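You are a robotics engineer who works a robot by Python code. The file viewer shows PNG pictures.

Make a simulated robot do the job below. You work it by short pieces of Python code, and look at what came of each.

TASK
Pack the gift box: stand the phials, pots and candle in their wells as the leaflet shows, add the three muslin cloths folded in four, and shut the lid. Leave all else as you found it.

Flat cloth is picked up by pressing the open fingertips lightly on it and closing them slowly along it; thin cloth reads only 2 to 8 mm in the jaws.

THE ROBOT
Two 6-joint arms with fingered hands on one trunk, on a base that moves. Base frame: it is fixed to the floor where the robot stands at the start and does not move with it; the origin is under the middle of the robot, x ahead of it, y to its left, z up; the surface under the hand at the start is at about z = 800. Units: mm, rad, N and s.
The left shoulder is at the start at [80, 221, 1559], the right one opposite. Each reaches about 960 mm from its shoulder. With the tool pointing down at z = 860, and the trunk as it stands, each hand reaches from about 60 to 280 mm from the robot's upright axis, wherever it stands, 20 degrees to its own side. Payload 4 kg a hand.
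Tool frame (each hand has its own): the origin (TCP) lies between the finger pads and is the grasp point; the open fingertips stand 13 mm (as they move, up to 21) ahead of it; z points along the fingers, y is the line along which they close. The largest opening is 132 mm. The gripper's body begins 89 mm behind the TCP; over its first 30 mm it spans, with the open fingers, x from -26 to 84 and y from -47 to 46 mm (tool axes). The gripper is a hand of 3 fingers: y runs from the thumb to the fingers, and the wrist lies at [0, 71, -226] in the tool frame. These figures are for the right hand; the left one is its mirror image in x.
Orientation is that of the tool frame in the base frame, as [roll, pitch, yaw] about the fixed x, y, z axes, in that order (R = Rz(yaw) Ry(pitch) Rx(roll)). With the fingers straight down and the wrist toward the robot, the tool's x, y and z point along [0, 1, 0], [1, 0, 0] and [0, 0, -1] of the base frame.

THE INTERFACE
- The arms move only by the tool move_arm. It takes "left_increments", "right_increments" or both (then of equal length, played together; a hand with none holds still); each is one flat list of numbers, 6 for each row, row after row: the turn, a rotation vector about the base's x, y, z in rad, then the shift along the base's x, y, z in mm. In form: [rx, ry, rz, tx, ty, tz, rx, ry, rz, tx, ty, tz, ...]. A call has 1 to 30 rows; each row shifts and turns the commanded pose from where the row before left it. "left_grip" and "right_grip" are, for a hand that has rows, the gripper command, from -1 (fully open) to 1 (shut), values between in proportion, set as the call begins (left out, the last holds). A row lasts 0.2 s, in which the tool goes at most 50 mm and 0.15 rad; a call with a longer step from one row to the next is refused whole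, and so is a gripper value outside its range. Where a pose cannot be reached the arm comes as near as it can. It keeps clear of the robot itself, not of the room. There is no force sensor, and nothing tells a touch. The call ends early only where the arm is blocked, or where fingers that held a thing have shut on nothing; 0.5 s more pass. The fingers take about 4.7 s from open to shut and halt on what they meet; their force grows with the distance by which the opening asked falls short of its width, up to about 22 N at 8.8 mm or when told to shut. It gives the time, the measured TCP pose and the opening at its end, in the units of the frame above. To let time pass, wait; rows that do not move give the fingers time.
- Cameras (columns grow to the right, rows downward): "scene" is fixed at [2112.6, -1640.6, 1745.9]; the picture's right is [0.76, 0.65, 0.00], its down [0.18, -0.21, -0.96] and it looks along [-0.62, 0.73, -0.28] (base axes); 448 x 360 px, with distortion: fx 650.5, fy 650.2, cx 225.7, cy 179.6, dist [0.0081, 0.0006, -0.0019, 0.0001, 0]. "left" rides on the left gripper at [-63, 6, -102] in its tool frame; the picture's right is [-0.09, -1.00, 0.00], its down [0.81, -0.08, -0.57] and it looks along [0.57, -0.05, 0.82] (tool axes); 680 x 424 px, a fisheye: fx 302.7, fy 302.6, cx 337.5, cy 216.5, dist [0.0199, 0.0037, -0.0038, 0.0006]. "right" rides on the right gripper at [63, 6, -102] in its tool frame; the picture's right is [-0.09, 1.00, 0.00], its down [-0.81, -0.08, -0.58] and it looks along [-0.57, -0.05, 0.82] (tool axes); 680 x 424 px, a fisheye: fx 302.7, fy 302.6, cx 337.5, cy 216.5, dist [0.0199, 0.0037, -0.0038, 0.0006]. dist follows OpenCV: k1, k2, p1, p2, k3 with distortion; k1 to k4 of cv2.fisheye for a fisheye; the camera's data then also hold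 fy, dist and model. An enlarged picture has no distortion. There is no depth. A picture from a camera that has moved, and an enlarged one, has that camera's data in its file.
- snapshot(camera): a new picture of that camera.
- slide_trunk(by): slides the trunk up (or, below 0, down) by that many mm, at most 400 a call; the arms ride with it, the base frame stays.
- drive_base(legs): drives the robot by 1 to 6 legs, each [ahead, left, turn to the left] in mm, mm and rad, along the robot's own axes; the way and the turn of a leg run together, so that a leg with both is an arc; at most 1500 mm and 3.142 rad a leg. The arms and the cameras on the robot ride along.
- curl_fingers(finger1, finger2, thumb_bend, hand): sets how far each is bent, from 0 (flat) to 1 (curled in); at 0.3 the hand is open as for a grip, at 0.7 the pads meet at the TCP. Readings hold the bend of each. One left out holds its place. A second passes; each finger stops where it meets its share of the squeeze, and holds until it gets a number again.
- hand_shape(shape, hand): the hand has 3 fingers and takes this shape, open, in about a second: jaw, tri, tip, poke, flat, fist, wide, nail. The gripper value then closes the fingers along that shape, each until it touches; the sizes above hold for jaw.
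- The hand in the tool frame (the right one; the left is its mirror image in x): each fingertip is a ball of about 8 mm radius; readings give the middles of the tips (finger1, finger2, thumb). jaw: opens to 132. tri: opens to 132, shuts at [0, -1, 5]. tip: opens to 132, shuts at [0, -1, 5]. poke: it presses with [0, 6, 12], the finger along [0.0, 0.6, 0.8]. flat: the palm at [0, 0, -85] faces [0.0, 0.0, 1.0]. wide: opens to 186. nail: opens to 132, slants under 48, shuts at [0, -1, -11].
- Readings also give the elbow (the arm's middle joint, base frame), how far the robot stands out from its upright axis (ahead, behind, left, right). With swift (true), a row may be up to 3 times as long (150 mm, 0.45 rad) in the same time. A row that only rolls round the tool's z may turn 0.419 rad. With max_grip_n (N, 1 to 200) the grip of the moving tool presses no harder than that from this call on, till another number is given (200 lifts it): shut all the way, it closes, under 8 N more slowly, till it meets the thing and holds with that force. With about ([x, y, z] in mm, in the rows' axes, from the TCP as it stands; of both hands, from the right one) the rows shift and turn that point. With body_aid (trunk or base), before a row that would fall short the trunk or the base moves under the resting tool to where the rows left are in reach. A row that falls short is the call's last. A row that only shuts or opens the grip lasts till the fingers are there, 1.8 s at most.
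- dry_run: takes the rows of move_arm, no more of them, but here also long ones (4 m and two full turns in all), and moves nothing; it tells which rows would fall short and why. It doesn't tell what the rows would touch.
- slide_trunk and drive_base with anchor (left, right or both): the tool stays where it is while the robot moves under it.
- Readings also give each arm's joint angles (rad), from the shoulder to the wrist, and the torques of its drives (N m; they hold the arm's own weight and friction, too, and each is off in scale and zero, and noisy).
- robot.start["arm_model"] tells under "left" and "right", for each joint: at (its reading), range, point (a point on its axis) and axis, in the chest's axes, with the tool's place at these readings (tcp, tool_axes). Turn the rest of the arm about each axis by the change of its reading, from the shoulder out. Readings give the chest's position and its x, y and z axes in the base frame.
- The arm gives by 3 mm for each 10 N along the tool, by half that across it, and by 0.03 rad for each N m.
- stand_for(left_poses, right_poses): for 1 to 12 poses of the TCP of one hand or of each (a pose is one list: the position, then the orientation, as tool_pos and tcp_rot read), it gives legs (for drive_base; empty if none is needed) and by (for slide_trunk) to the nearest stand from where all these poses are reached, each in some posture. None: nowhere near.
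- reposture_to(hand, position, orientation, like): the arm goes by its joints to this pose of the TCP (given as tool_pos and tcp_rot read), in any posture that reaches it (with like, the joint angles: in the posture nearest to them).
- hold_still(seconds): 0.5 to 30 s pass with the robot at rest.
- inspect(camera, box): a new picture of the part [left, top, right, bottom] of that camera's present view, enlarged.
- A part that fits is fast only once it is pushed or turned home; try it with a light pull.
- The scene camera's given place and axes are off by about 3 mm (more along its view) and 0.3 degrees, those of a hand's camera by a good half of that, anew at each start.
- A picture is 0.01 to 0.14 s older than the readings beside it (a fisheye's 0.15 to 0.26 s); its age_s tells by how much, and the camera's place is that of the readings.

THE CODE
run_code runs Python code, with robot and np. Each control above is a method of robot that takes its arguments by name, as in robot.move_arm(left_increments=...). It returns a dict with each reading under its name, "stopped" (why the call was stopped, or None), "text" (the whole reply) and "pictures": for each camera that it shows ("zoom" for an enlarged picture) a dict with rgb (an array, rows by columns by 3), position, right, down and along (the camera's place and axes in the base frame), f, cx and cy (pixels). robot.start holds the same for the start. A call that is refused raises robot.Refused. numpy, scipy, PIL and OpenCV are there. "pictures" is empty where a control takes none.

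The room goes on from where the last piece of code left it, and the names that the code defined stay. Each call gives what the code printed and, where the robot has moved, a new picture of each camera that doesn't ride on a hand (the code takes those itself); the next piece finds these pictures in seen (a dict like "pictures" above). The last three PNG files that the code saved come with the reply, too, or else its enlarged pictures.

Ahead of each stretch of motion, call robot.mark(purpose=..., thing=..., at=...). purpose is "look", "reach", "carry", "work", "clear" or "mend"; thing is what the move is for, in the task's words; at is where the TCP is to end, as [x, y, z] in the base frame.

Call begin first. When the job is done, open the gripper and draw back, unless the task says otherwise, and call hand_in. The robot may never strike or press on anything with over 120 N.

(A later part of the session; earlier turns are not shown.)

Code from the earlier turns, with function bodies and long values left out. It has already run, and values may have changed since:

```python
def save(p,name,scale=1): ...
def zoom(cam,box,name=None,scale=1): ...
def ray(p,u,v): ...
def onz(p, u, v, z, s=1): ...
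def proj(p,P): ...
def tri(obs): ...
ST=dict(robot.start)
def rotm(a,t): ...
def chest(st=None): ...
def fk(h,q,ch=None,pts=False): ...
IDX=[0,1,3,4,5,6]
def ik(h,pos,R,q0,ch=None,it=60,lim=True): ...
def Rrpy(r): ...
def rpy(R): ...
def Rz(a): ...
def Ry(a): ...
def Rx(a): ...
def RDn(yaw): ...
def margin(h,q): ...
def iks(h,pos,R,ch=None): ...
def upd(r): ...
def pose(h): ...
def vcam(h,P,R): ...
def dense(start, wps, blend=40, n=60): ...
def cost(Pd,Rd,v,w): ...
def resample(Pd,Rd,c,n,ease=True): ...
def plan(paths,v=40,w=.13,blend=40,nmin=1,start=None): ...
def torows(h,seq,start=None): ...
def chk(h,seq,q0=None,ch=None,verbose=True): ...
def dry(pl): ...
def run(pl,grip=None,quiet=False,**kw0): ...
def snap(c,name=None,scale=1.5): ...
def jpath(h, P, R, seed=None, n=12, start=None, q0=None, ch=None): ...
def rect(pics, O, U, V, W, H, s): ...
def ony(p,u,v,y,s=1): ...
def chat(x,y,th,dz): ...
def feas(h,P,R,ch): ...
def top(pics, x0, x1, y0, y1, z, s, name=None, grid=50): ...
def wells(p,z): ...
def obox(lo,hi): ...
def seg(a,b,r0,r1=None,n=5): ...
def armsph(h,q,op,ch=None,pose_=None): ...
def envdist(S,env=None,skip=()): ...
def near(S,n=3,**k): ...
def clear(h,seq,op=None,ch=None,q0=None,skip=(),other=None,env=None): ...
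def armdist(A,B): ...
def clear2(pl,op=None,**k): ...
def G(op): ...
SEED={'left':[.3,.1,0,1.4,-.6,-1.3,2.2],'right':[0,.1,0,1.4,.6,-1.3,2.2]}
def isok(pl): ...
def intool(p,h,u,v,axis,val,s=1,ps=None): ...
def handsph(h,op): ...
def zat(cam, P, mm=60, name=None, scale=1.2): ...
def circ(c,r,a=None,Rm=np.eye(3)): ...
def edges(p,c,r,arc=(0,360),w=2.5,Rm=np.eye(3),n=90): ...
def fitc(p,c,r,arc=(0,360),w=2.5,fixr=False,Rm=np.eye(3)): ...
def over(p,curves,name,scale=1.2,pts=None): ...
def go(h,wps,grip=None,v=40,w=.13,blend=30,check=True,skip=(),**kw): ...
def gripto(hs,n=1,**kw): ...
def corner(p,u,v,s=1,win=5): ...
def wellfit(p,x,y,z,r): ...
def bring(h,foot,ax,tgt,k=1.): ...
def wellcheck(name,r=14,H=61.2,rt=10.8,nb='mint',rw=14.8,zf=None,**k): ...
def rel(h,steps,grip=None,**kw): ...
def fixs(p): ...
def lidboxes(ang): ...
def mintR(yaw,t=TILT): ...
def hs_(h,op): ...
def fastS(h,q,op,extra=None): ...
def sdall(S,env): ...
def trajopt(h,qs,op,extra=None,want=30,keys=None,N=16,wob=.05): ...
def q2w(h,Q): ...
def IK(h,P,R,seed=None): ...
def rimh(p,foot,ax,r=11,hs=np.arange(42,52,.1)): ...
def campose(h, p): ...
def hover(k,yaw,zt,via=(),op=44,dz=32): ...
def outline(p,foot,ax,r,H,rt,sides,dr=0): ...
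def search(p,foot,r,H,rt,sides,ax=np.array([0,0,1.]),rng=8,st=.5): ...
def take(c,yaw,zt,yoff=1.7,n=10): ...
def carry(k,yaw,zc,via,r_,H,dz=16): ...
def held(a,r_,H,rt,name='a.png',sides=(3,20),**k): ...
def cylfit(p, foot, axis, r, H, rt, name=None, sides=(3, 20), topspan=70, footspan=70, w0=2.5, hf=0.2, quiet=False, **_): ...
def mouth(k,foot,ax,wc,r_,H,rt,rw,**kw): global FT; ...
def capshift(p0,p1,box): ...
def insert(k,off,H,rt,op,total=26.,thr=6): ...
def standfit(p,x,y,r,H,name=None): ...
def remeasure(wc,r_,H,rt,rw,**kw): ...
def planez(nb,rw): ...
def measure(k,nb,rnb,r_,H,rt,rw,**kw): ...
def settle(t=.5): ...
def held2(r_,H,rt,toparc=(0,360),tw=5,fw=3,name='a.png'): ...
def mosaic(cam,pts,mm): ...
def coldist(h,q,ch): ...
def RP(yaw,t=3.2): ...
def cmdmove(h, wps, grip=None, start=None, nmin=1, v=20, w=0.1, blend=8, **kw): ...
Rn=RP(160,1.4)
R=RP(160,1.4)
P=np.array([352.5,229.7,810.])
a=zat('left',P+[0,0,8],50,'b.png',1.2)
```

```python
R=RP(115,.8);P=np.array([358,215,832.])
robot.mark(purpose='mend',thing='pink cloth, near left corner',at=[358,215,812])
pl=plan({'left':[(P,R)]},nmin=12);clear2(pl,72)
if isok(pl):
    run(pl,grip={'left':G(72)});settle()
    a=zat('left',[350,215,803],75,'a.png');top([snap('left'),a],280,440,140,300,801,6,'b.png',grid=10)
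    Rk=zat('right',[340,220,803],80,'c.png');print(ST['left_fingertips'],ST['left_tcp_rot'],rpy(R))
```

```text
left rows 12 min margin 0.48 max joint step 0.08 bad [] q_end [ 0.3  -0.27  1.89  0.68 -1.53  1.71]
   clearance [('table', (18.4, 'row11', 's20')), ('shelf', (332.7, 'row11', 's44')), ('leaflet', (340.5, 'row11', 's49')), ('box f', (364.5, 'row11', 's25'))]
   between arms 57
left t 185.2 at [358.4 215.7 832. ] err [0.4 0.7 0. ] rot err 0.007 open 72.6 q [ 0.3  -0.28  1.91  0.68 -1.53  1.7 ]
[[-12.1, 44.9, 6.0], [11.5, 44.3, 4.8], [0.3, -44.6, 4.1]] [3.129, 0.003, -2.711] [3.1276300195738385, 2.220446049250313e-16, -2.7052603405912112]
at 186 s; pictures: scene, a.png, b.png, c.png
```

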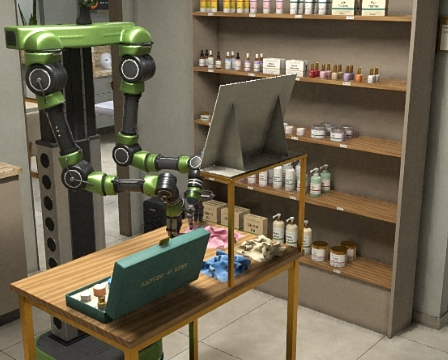

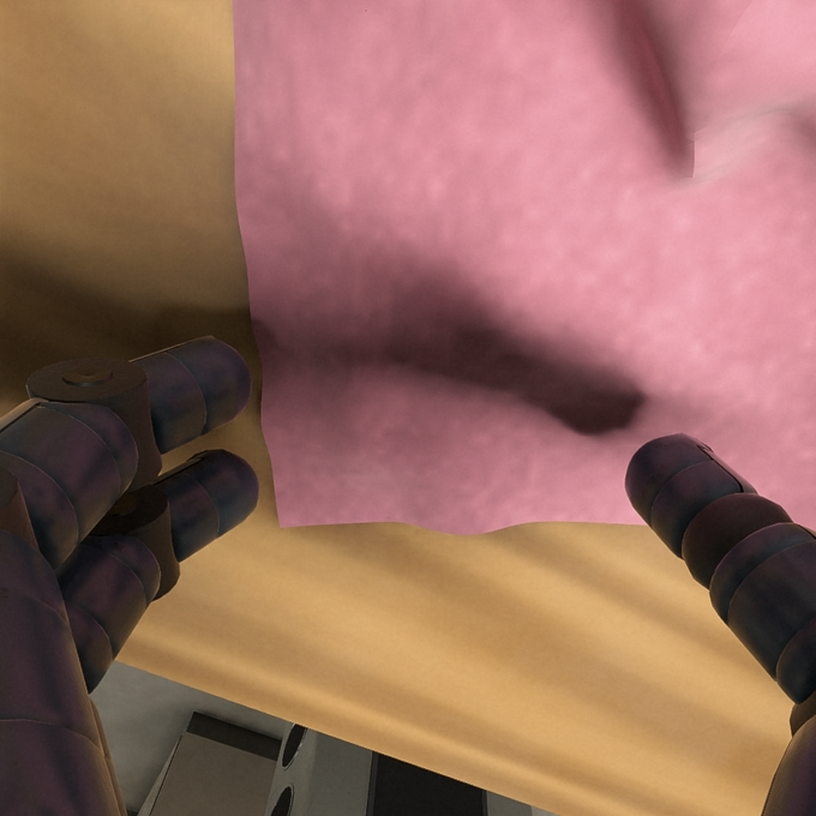

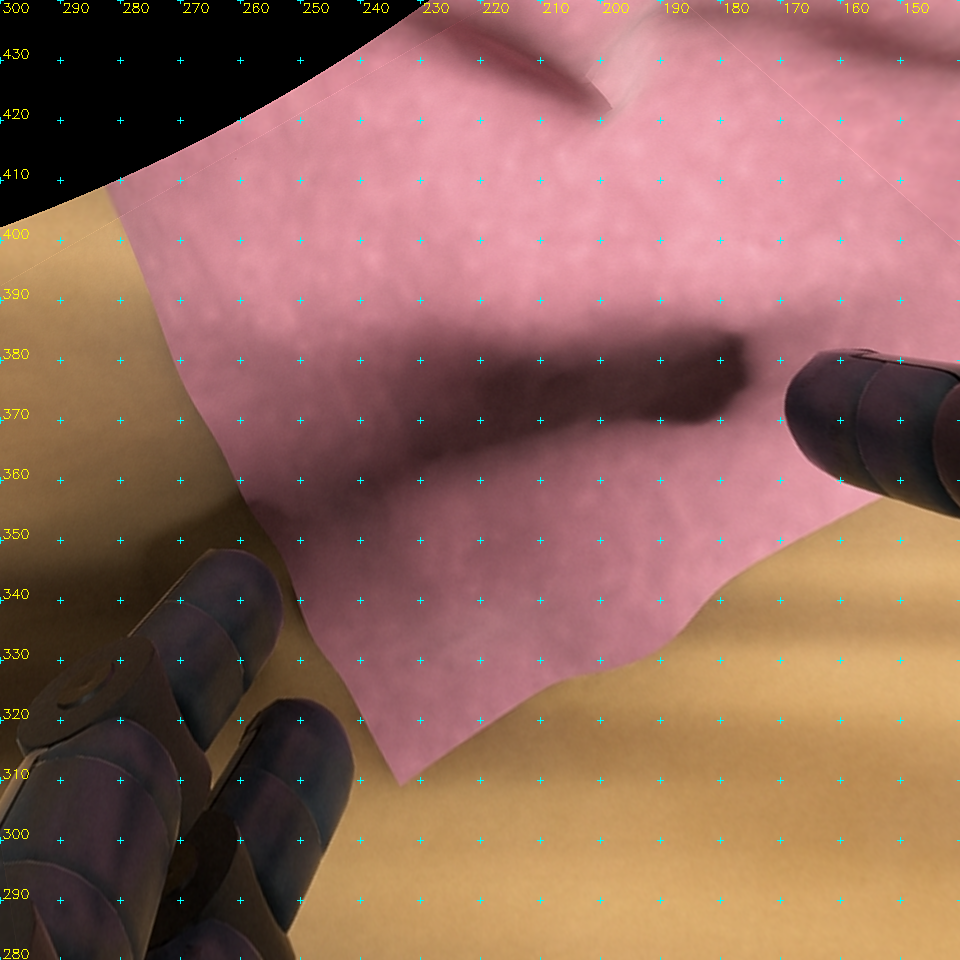

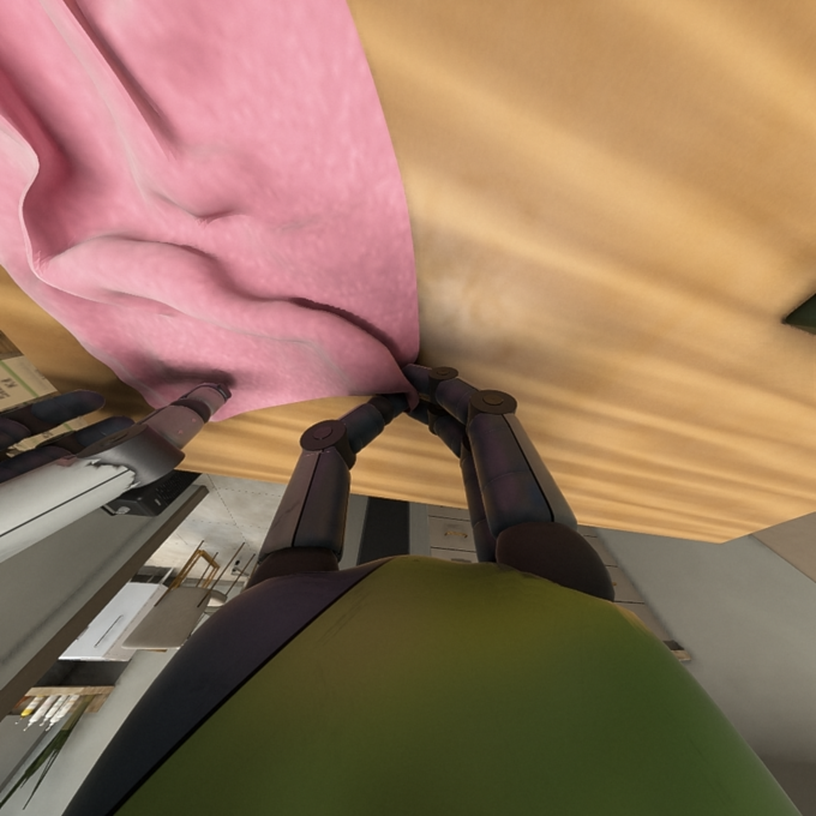

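```python
R=RP(118,.9);P=np.array([354,197.5,812.])
robot.mark(purpose='reach',thing='pink cloth, near left corner',at=P.tolist())
pl=plan({'left':[(P+[0,0,9],R),(P,R)]},v=13,blend=4);clear2(pl,72);run(pl);print(ST['left_joint torques'],ST['left_tcp_rot'],rpy(R))
gripto({'left':G(34)},n=8,max_grip_n=7);settle();print(ST['left_fingertips'],ST['left_opening'])
a=zat('left',P+[0,0,-3],60,'b.png',1.2);Rk=zat('right',P,55,'c.png')
```

```text
left rows 4 min margin 0.50 max joint step 0.05 bad [] q_end [ 0.24 -0.29  1.86  0.67 -1.41  1.76]
   clearance [('table', (-1.7, 'row3', 's20')), ('shelf', (335.2, 'row0', 's44')), ('leaflet', (342.9, 'row0', 's49')), ('box f', (348.2, 'row3', 's25'))]
   between arms 43
left t 187.0 at [354.3 196.9 814.5] err [ 0.3 -0.6  2.5] rot err 0.003 open 72.0 q [ 0.24 -0.3   1.87  0.67 -1.41  1.76]
[-0.66, 1.78, 0.37, 4.99, 0.42, -0.24, 0.08] [3.129, 0.0, -2.653] [3.125884690321844, 0.0, -2.6529004630313806]
left t 189.4 opening 29.1 tips [[-11.4, 21.6, 4.8], [11.9, 20.6, 5.2], [0.2, -21.9, 2.8]] at [354.4, 196.5, 814.2] None
[[-11.7, 21.9, 5.5], [11.9, 20.6, 5.2], [0.3, -22.2, 4.1]] 28.9
at 190 s; pictures: scene, b.png, c.png
```

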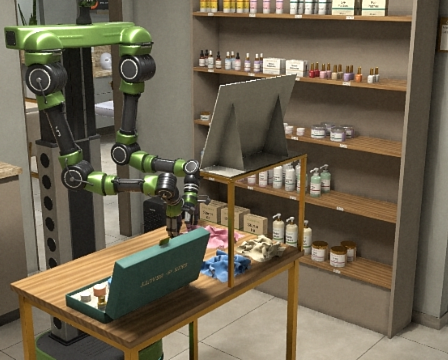

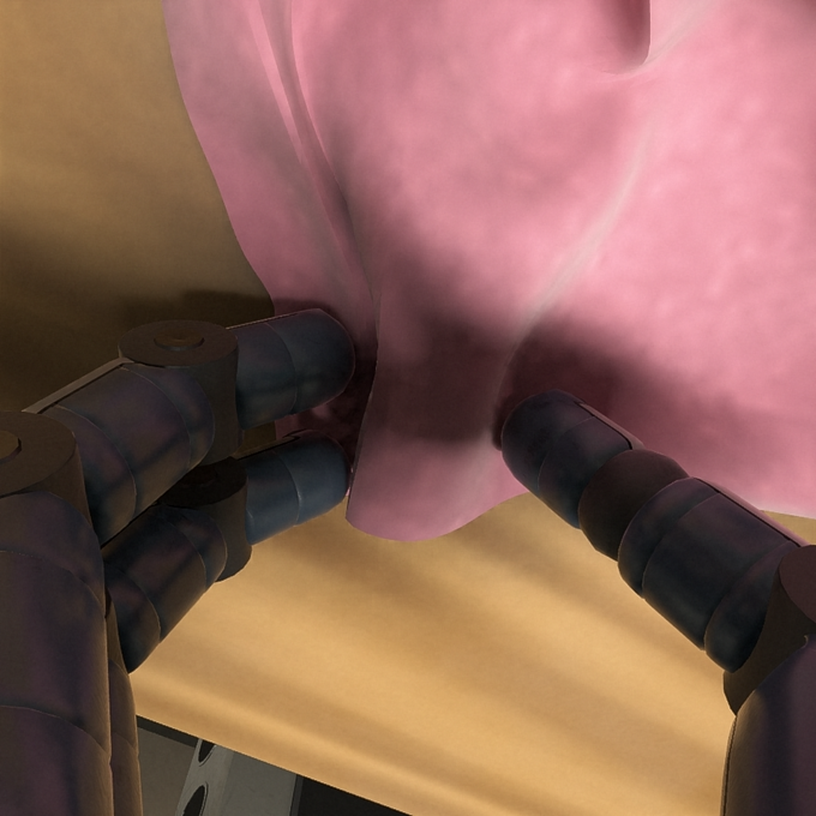

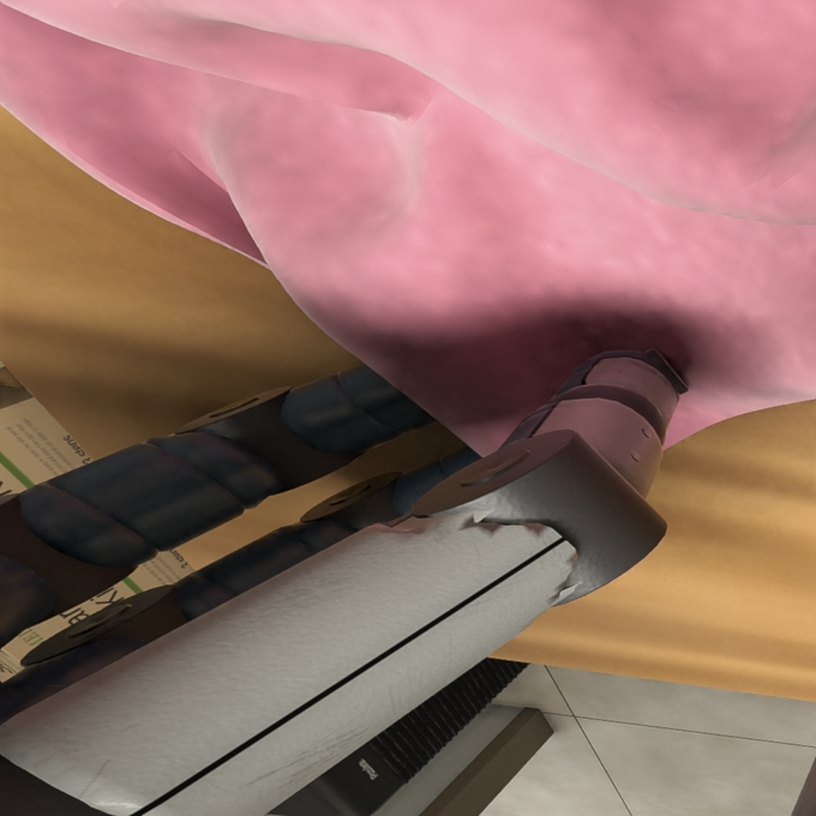

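```python
rel('left',[[0,0,0],[0,0,1],[0,0,1.5],[0,0,1.5],[0,0,1],[0,0,0],[0,0,0]],grip=1,max_grip_n=200);settle();print(ST['left_fingertips'],ST['left_opening'])
a=zat('left',P+[0,0,-3],60,'b.png',1.2);Rk=zat('right',P,55,'c.png')
```

```text
left t 192.1 at [354.3, 195.9, 817.7] rot [3.131, -0.002, -2.655] open 9.1 None
[[-12.2, 4.5, 1.7], [12.3, 5.0, 1.8], [-0.2, -8.1, 1.3]] 7.4
at 193 s; pictures: scene, b.png, c.png
```

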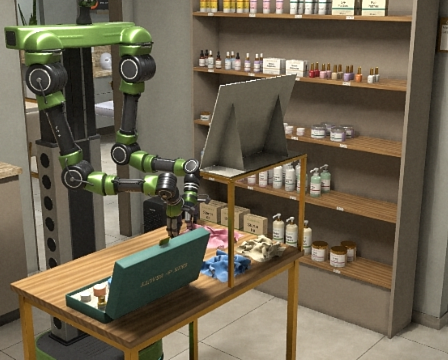

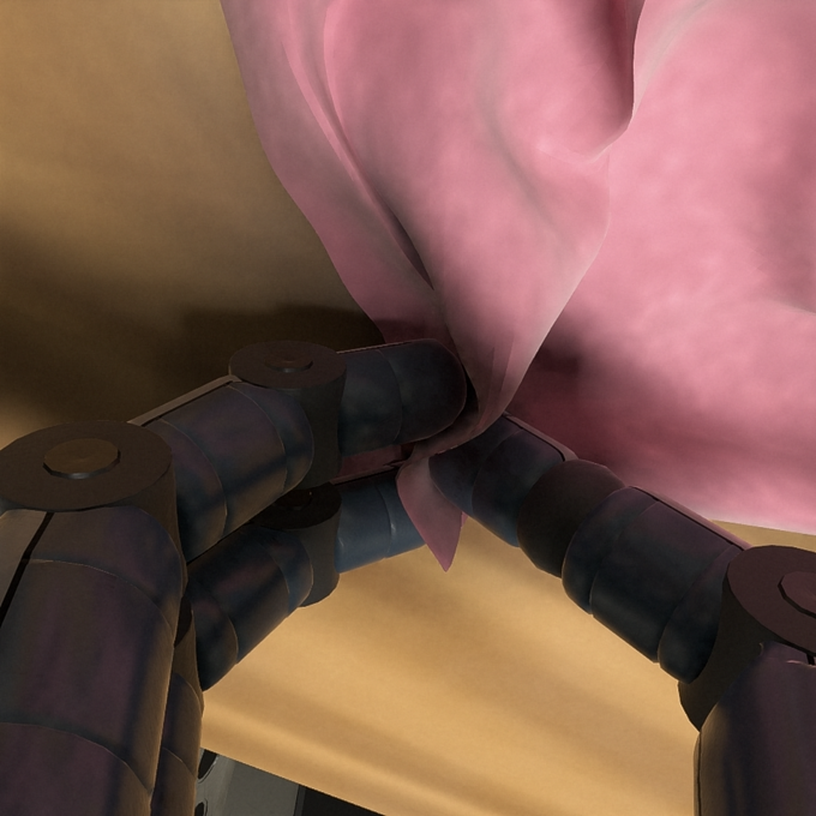

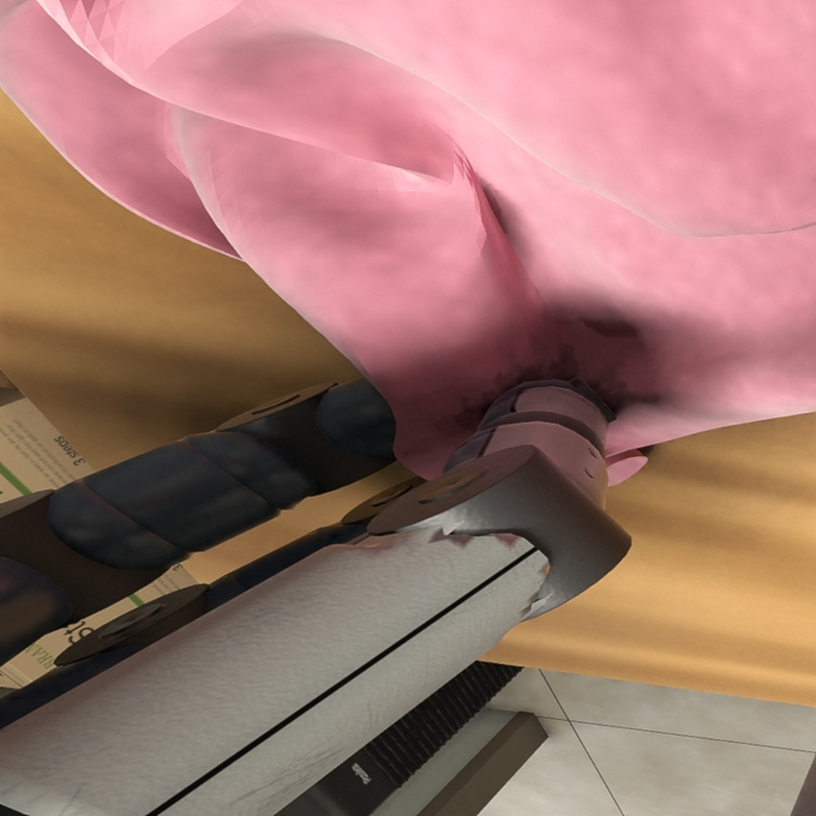

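```python
def both(wl,wr,v=36,w=.12,blend=40,grip=None,nmin=1,op=10,doit=True,**kw):
    pl=plan({'left':wl,'right':wr},v=v,w=w,blend=blend,nmin=nmin);clear2(pl,op)
    d=[np.linalg.norm(a[0]-b[0]) for a,b in zip(pl['left'],pl['right'])];print('   hand distance %.0f..%.0f'%(min(d),max(d)))
    if isok(pl) and doit: return run(pl,grip=grip,**kw)
wl=[([385,160,880],RDn(108)),([500,90,1070],RDn(97))]
wr=[([420,3,885],RDn(-80)),([500,-72,1070],RDn(-95))]
robot.mark(purpose='work',thing='pink cloth',at=[500,10,1070])
both(wl,wr);settle(1.)
Lk=snap('left','a.png');Rk=snap('right','b.png');s=zoom('scene',[140,170,260,290],'c.png',2.2)
```

```text
left rows 10 min margin 0.02 max joint step 0.08 bad [] q_end [-0.08  0.3   1.97  0.76 -1.98  2.19]
   clearance [('table', (18.4, 'row0', 's20')), ('leaflet', (117.0, 'row9', 's44')), ('shelf', (117.3, 'row9', 's44')), ('post2', (288.0, 'row9', 's45'))]
right rows 10 min margin 0.10 max joint step 0.11 bad [] q_end [-0.24  0.33  1.92  0.7  -1.9   2.26]
   clearance [('table', (32.8, 'row0', 's0')), ('leaflet', (116.6, 'row9', 's44')), ('shelf', (116.9, 'row9', 's44')), ('box f', (178.6, 'row2', 's5'))]
   between arms 47
   hand distance 160..162
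left t 195.3 at [ 500.    89.8 1069.5] err [ 0.  -0.2 -0.5] rot err 0.006 open 5.3 q [-0.08  0.29  2.    0.75 -1.99  2.2 ]
right t 195.3 at [ 500.7  -72.5 1070. ] err [ 0.7 -0.5  0. ] rot err 0.005 open 0.0 q [-0.24  0.32  1.95  0.7  -1.91  2.26]
at 197 s; pictures: scene, a.png, b.png, c.png
```

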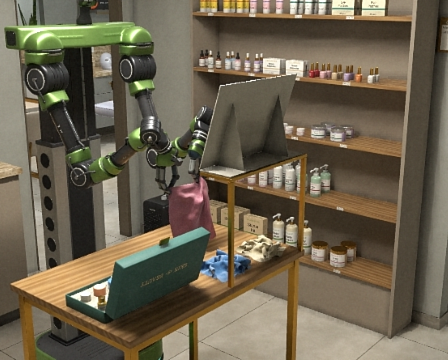

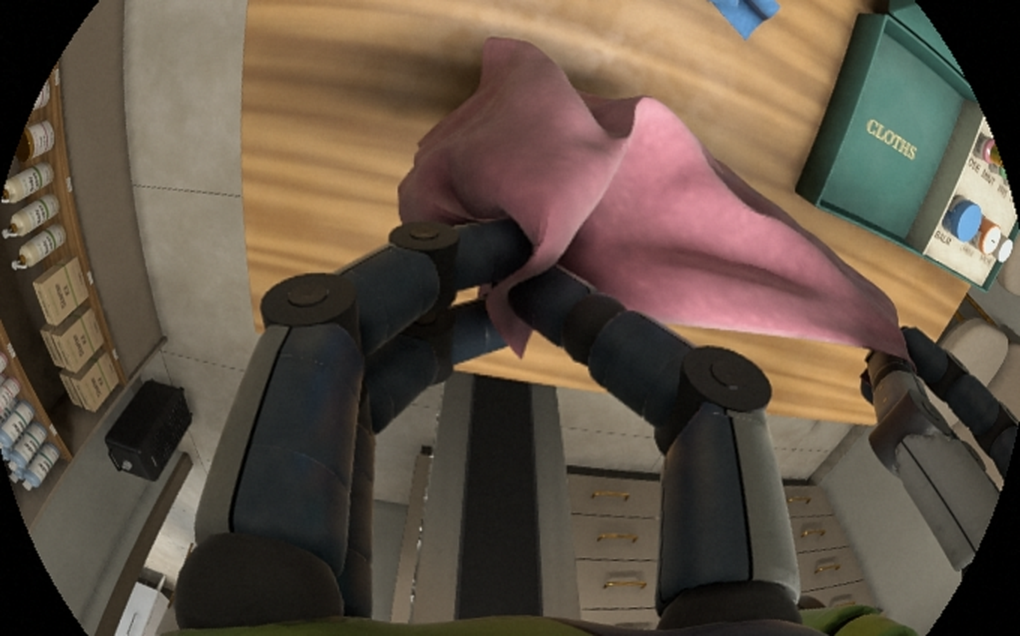

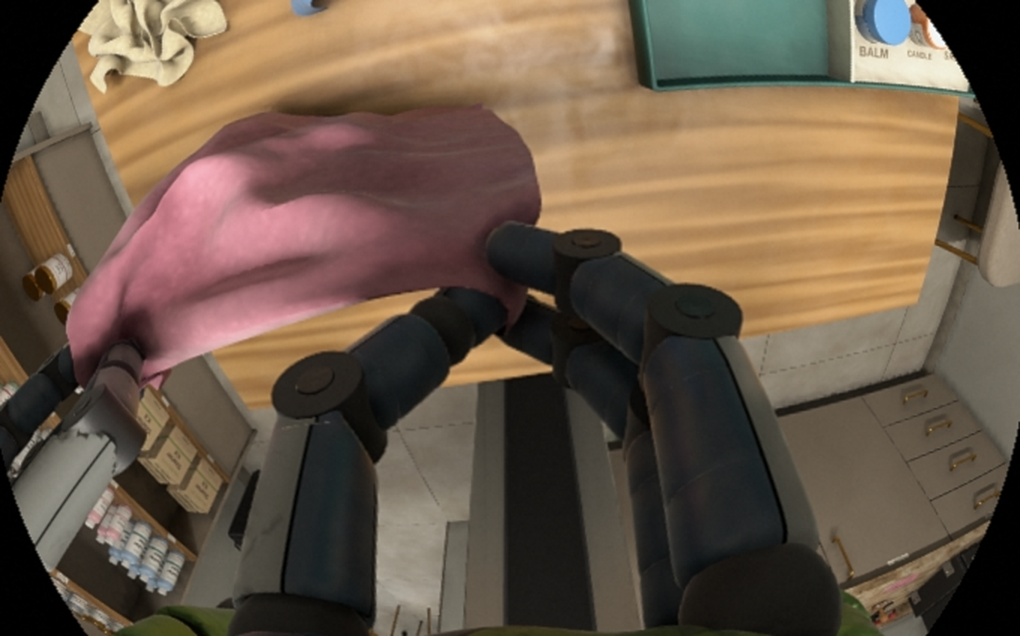

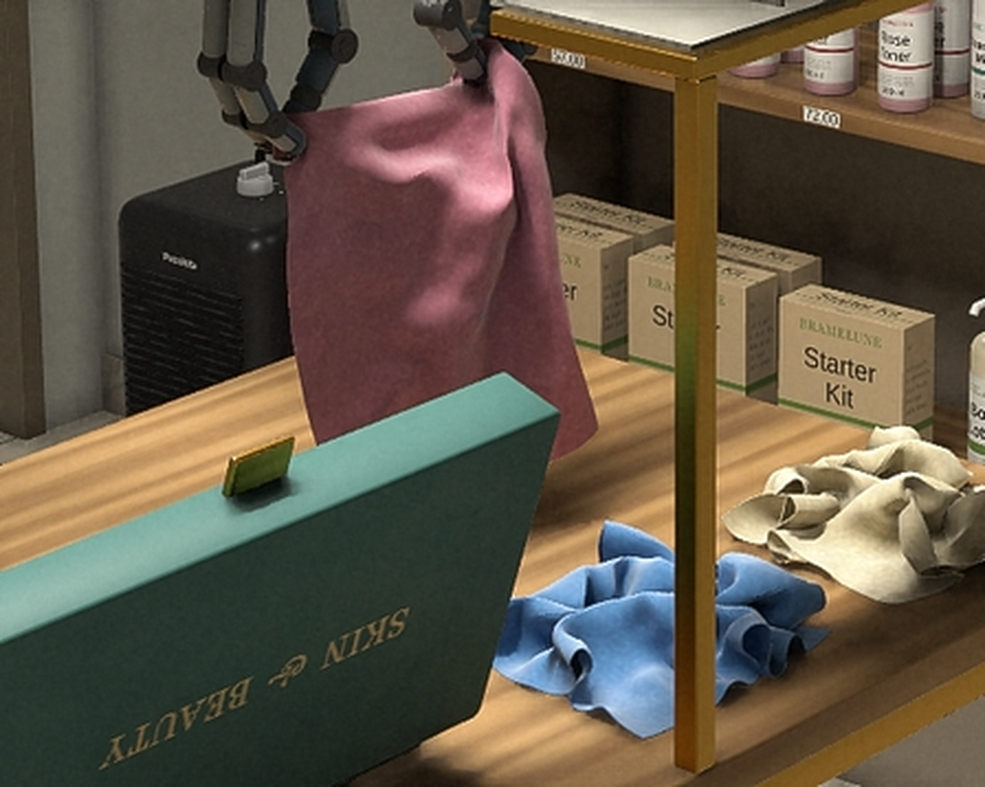

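```python
s=fixs(s);print('A',[ony(s,597,432,y,2.2) for y in(130,160)],'D',tri([(Rk,482,105,1.5),(s,316,445,2.2)]))
def sym(path,yl,yr,Rl,Rr): return [([x,yl,z],Rl) for x,z in path],[([x,yr,z],Rr) for x,z in path]
path=[(555,1060),(545,1015),(480,930),(400,855),(345,826),(322,822)]
wl,wr=sym(path,90,-72,RP(97,.9),RDn(-95))
robot.mark(purpose='work',thing='pink cloth',at=[322,10,822])
both(wl,wr,v=26,blend=30);settle()
Lk=snap('left','a.png');Rk=snap('right','b.png');s=zoom('scene',[110,190,230,290],'c.png',2.2)
```

```text
A [array([552.15, 130.  , 844.64]), array([525.71, 160.  , 829.37])] D (array([525.08, -66.  , 887.19]), [6.7, 6.7])
left rows 17 min margin 0.04 max joint step 0.09 bad [] q_end [-0.14 -0.34  1.92  0.66 -1.41  1.79]
   clearance [('table', (8.8, 'row16', 's20')), ('leaflet', (65.5, 'row2', 's44')), ('shelf', (65.7, 'row2', 's44')), ('post2', (246.8, 'row2', 's45'))]
right rows 17 min margin 0.12 max joint step 0.09 bad [] q_end [-0.4  -0.28  1.87  0.64 -1.29  1.96]
   clearance [('table', (9.0, 'row16', 's0')), ('leaflet', (65.3, 'row2', 's44')), ('shelf', (65.5, 'row2', 's44')), ('box f', (121.7, 'row10', 's1'))]
   between arms 48
   hand distance 162..162
left t 201.2 at [321.5  90.2 822.9] err [-0.5  0.2  0.9] rot err 0.005 open 5.3 q [-0.14 -0.34  1.93  0.66 -1.42  1.79]
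right t 201.2 at [322.5 -72.6 823.3] err [ 0.5 -0.6  1.3] rot err 0.003 open 0.0 q [-0.39 -0.28  1.88  0.64 -1.29  1.96]
at 202 s; pictures: scene, a.png, b.png, c.png
```

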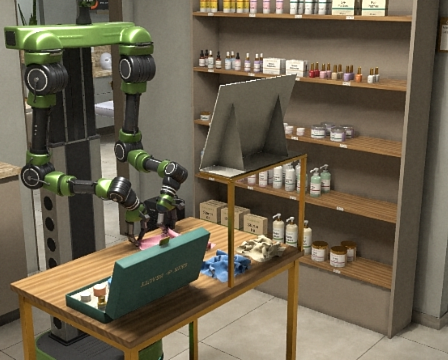

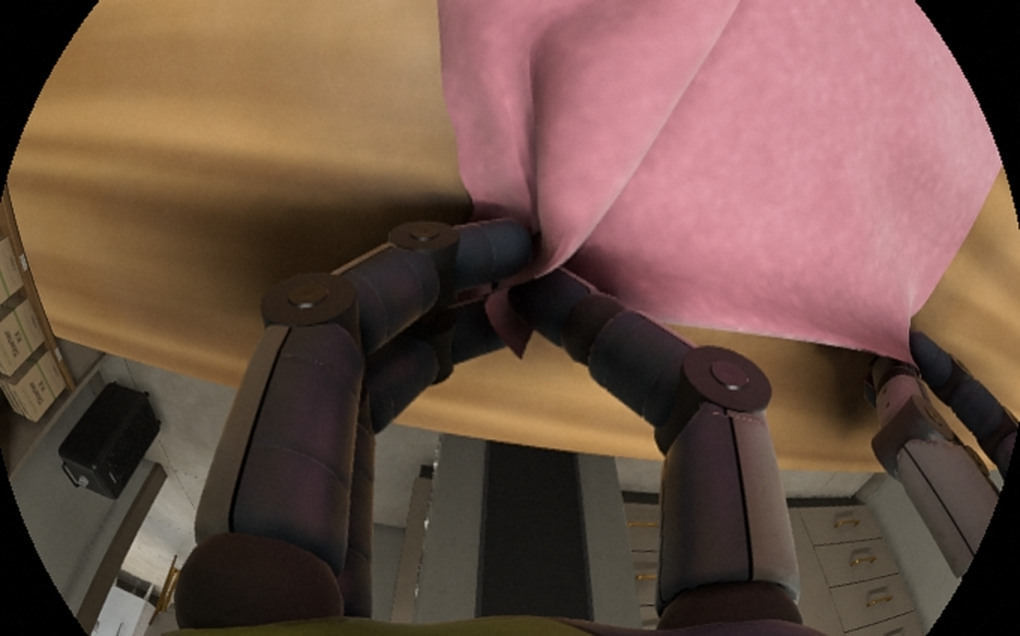

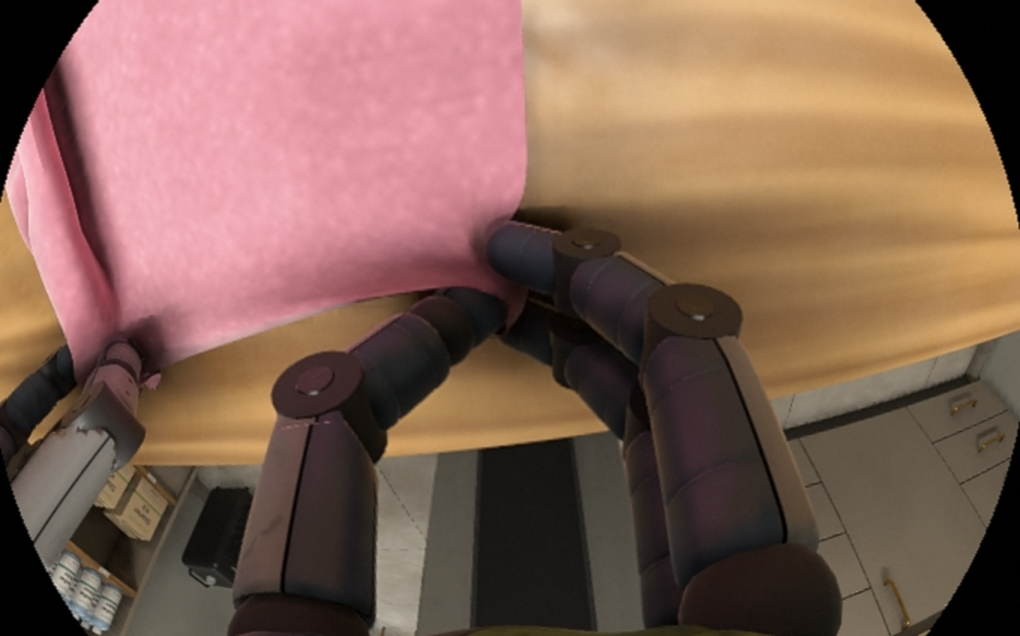

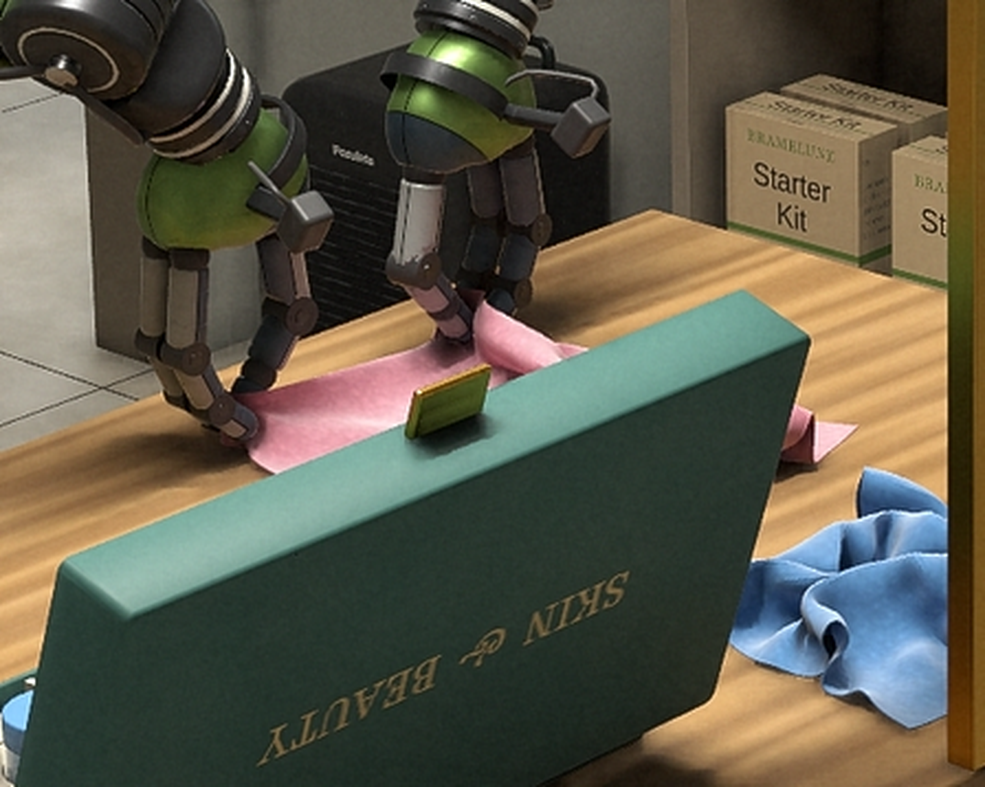

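```python
P0,R0h=pose('left');R=RP(95,-1.)
robot.mark(purpose='work',thing='pink cloth',at=[322,124,812])
A_=np.array([322,90,812.5]);go('left',[(A_,R)],v=6,check=False)
cmdmove('left',[(A_+[0,34,0],R)],start=(A_,R),grip=G(52),nmin=10)
Lk=snap('left','a.png')
robot.mark(purpose='reach',thing='pink cloth, left edge',at=[470,130,930])
cmdmove('left',[(A_+[5,36,40],R),(np.array([470,120,935.]),R)],start=(A_+[0,34,0],R),v=35,blend=25);settle()
Lk=snap('left','b.png');top([Lk,zat('left',[450,60,800],170)],280,640,-130,230,801,2.6,'c.png',grid=25);
```

```text
left t 203.0 at [321.7  89.3 813.1] err [-0.3 -0.7  0.6] rot err 0.002 open 5.3 q [-0.12 -0.34  1.89  0.71 -1.42  1.71]
left t 205.7 at [321.7, 123.5, 814.7] err [-0.3 -0.5  2.2] open 35.1 None
left t 207.7 at [469.0, 121.7, 934.6] err [-1.   1.7 -0.4] open 51.9 None
at 208 s; pictures: scene, a.png, b.png, c.png
```

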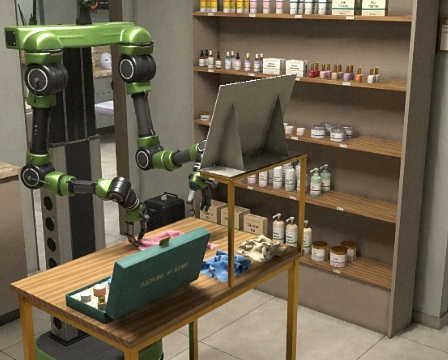

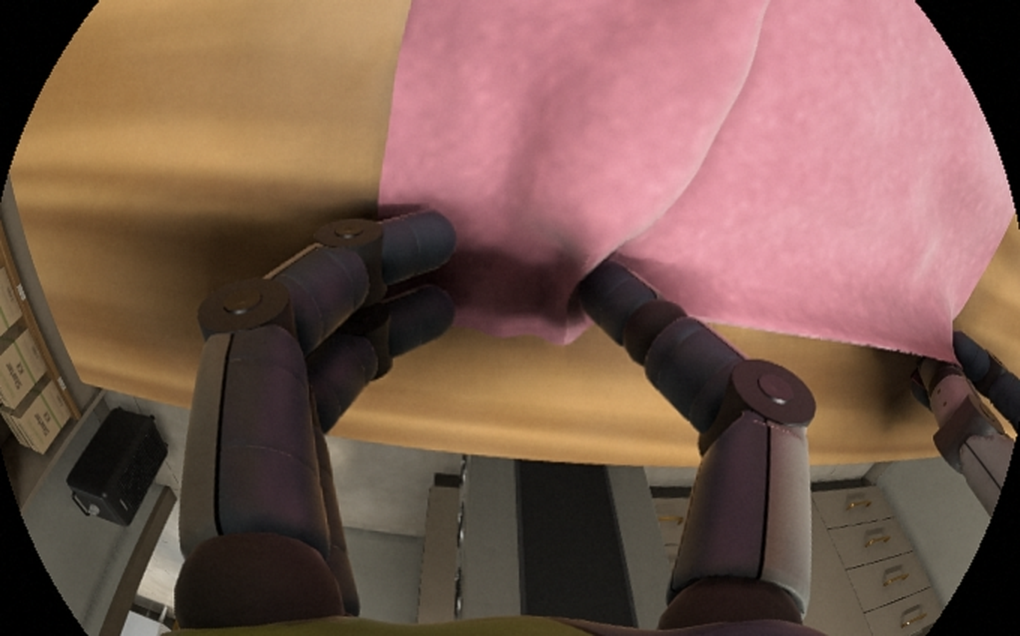

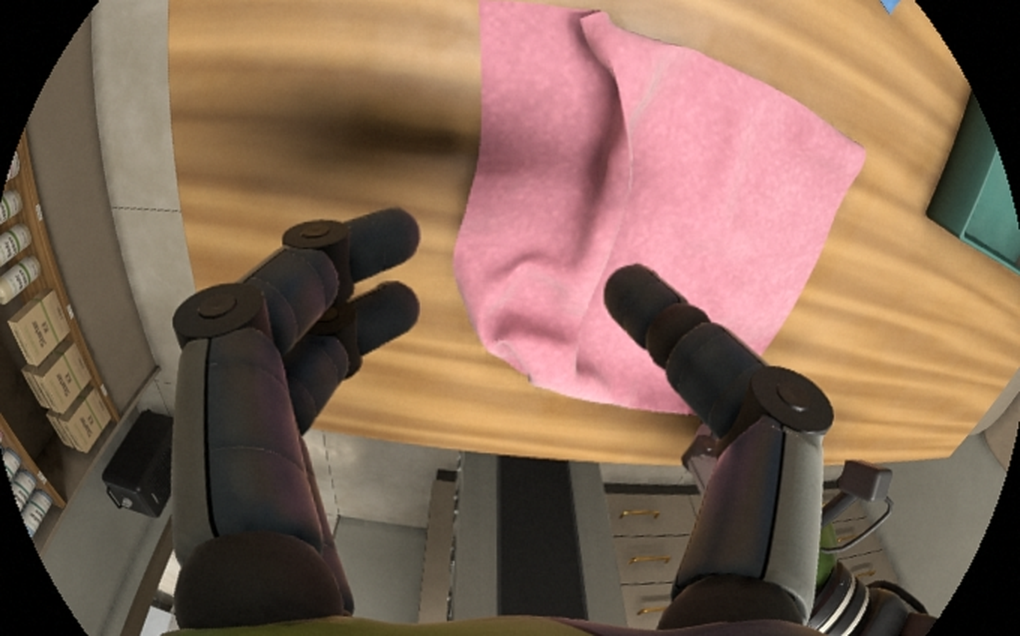

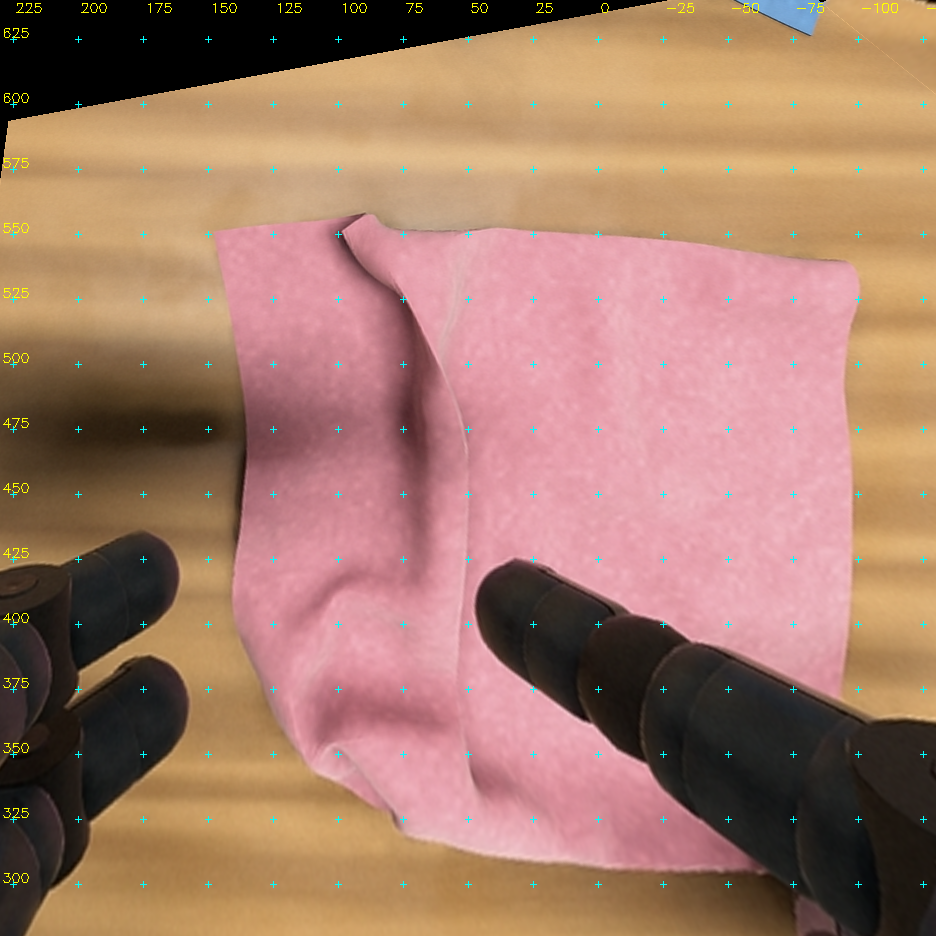

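```python
zat('left',[350,110,805],60,'a.png',1.3);zat('left',[535,-80,805],55,'b.png',1.3);zat('right',[350,100,805],80,'c.png',1.3);
```

```text
at 208 s; pictures: a.png, b.png, c.png
```

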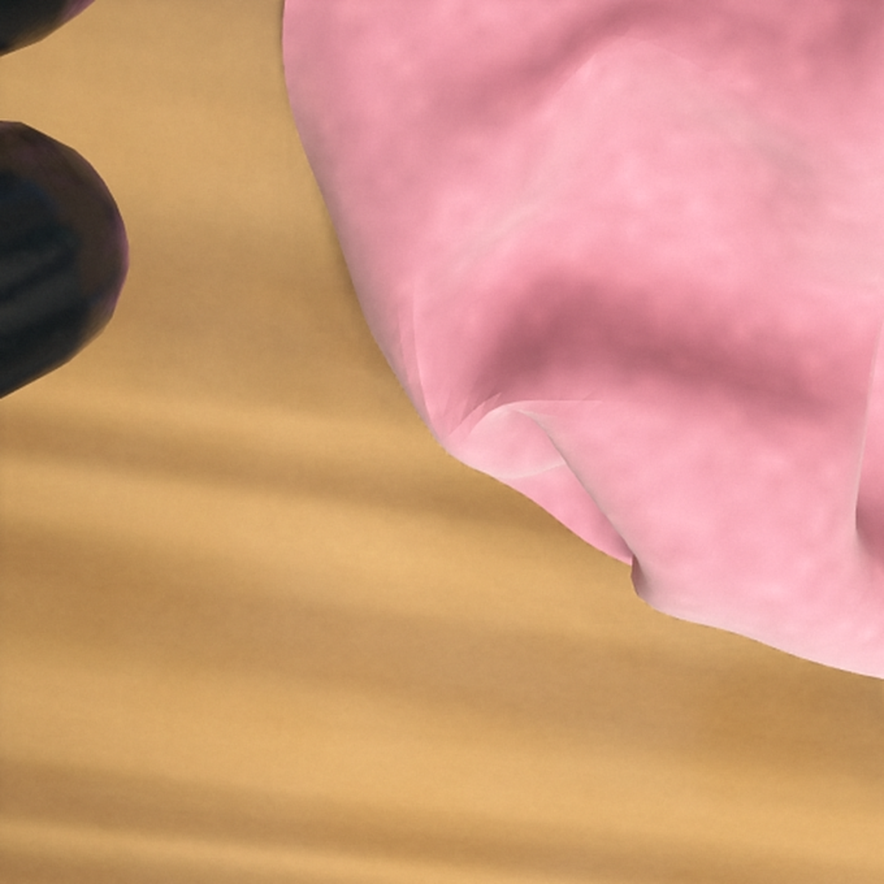

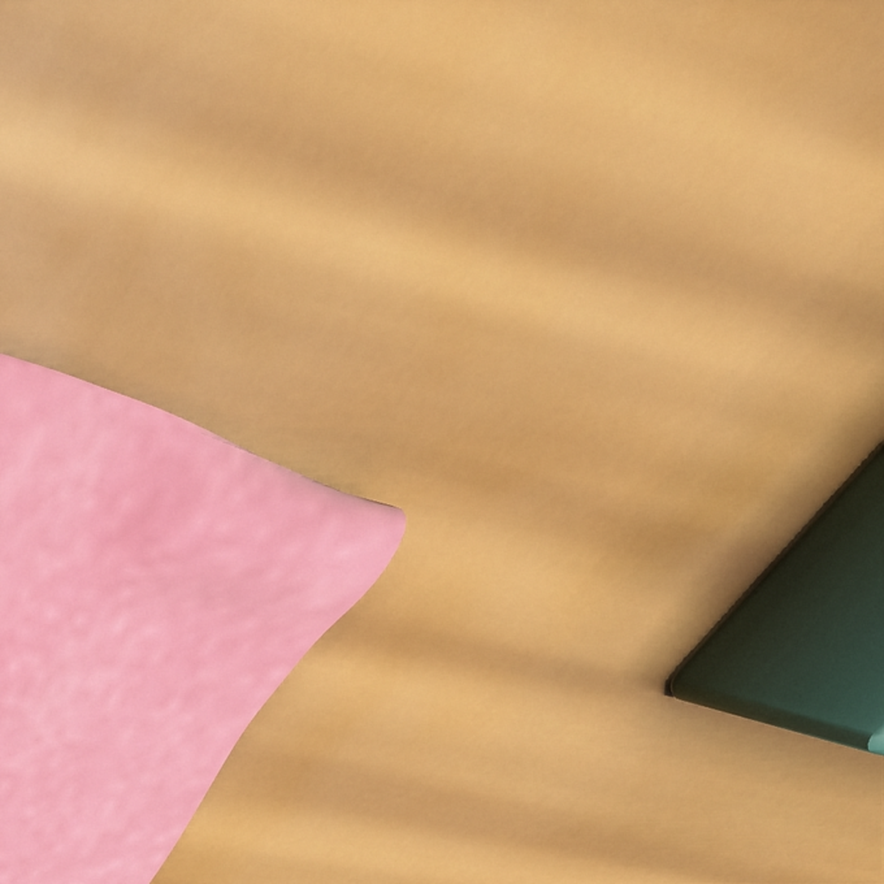

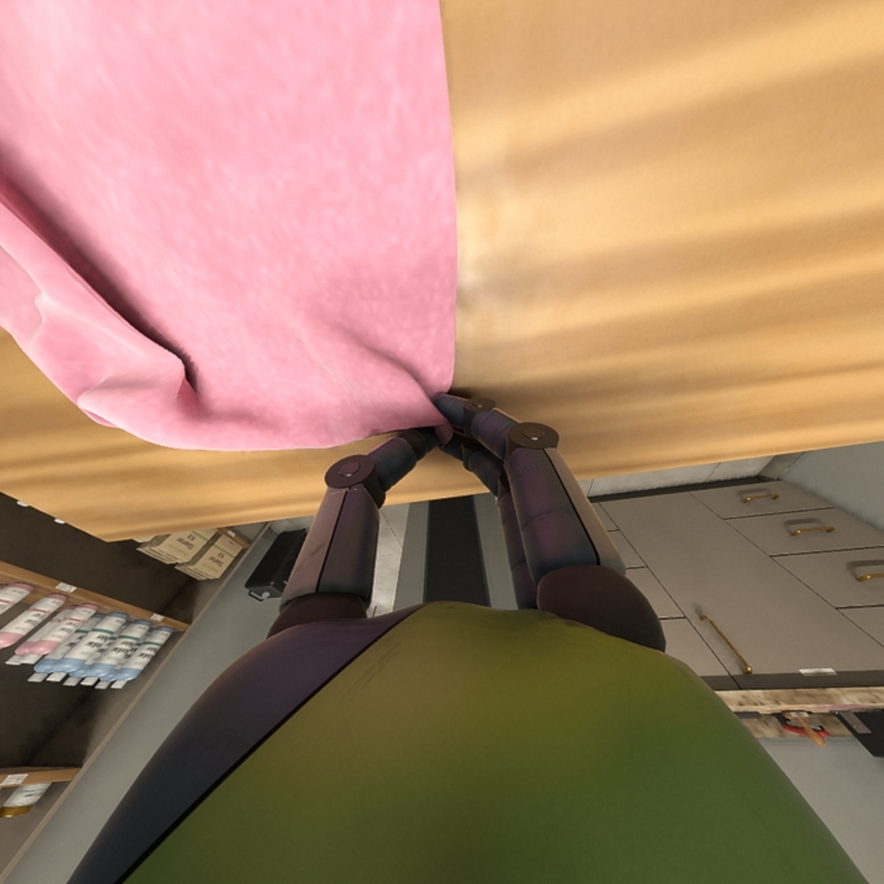

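```python
def RL_(tilt,yaw=165,az=0): return Rz(az)@Rx(-tilt)@RDn(yaw)   # left hand leaning: fingers point to the right and down
def RR_(tilt,yaw=-165,az=0): return Rz(az)@Rx(tilt)@RDn(yaw)
print(RL_(50)[:,2])
for yaw in(-95,-110,-130):
  for ty in(0,20,35):
    for tx in(0,25):
        q,ep,er=ik('right',np.array([460,-50,1170.]),Ry(-ty)@Rx(tx)@RDn(yaw),SEED['right']);print(yaw,ty,tx,round(ep),round(margin('right',q),2),q[IDX])
for yaw in(140,155,170):
    q,ep,er=ik('left',np.array([450,170,930.]),RL_(50,yaw),SEED['left']);print('L',yaw,round(ep),round(margin('left',q),2),q[IDX])
```

```text
[ 0.   -0.77 -0.64]
-95 0 0 23 0.0 [-0.31  0.45  2.12  0.76 -2.01  2.53]
-95 0 25 0 0.2 [-0.1   0.31  2.15  1.17 -1.81  2.48]
-95 20 0 0 0.08 [-0.38  0.28  2.34  0.53 -1.93  2.29]
-95 20 25 0 0.25 [-0.12  0.16  2.32  1.08 -1.69  2.18]
-95 35 0 0 0.1 [-0.45  0.12  2.46  0.38 -1.7   2.1 ]
-95 35 25 0 0.16 [-0.13  0.02  2.41  1.03 -1.54  1.9 ]
-110 0 0 5 0.0 [-0.34  0.42  2.17  0.59 -2.01  2.68]
-110 0 25 0 0.28 [-0.11  0.28  2.2   1.02 -1.72  2.69]
-110 20 0 0 0.18 [-0.41  0.24  2.38  0.38 -1.8   2.46]
-110 20 25 0 0.2 [-0.14  0.11  2.37  0.95 -1.55  2.38]
-110 35 0 0 0.08 [-0.48  0.06  2.49  0.25 -1.53  2.31]
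-110 35 25 0 0.13 [-0.15 -0.04  2.44  0.95 -1.37  2.1 ]
-130 0 0 0 0.05 [-0.39  0.4   2.22  0.33 -1.96  2.89]
-130 0 25 0 0.03 [-0.15  0.25  2.27  0.78 -1.66  2.97]
-130 20 0 0 0.15 [-0.48  0.2   2.42  0.14 -1.67  2.73]
-130 20 25 0 0.14 [-0.18  0.06  2.42  0.73 -1.4   2.69]
-130 35 0 0 0.07 [-0.55  0.01  2.5   0.01 -1.34  2.64]
-130 35 25 0 0.09 [-0.21 -0.1   2.48  0.76 -1.15  2.42]
L 140 0 0.47 [ 0.49 -0.    1.58  1.39 -1.54  2.23]
L 155 0 0.52 [ 0.48 -0.04  1.66  1.27 -1.42  2.48]
L 170 0 0.25 [ 0.46 -0.07  1.73  1.11 -1.33  2.76]
at 208 s; pictures: none, as the robot has not moved
```

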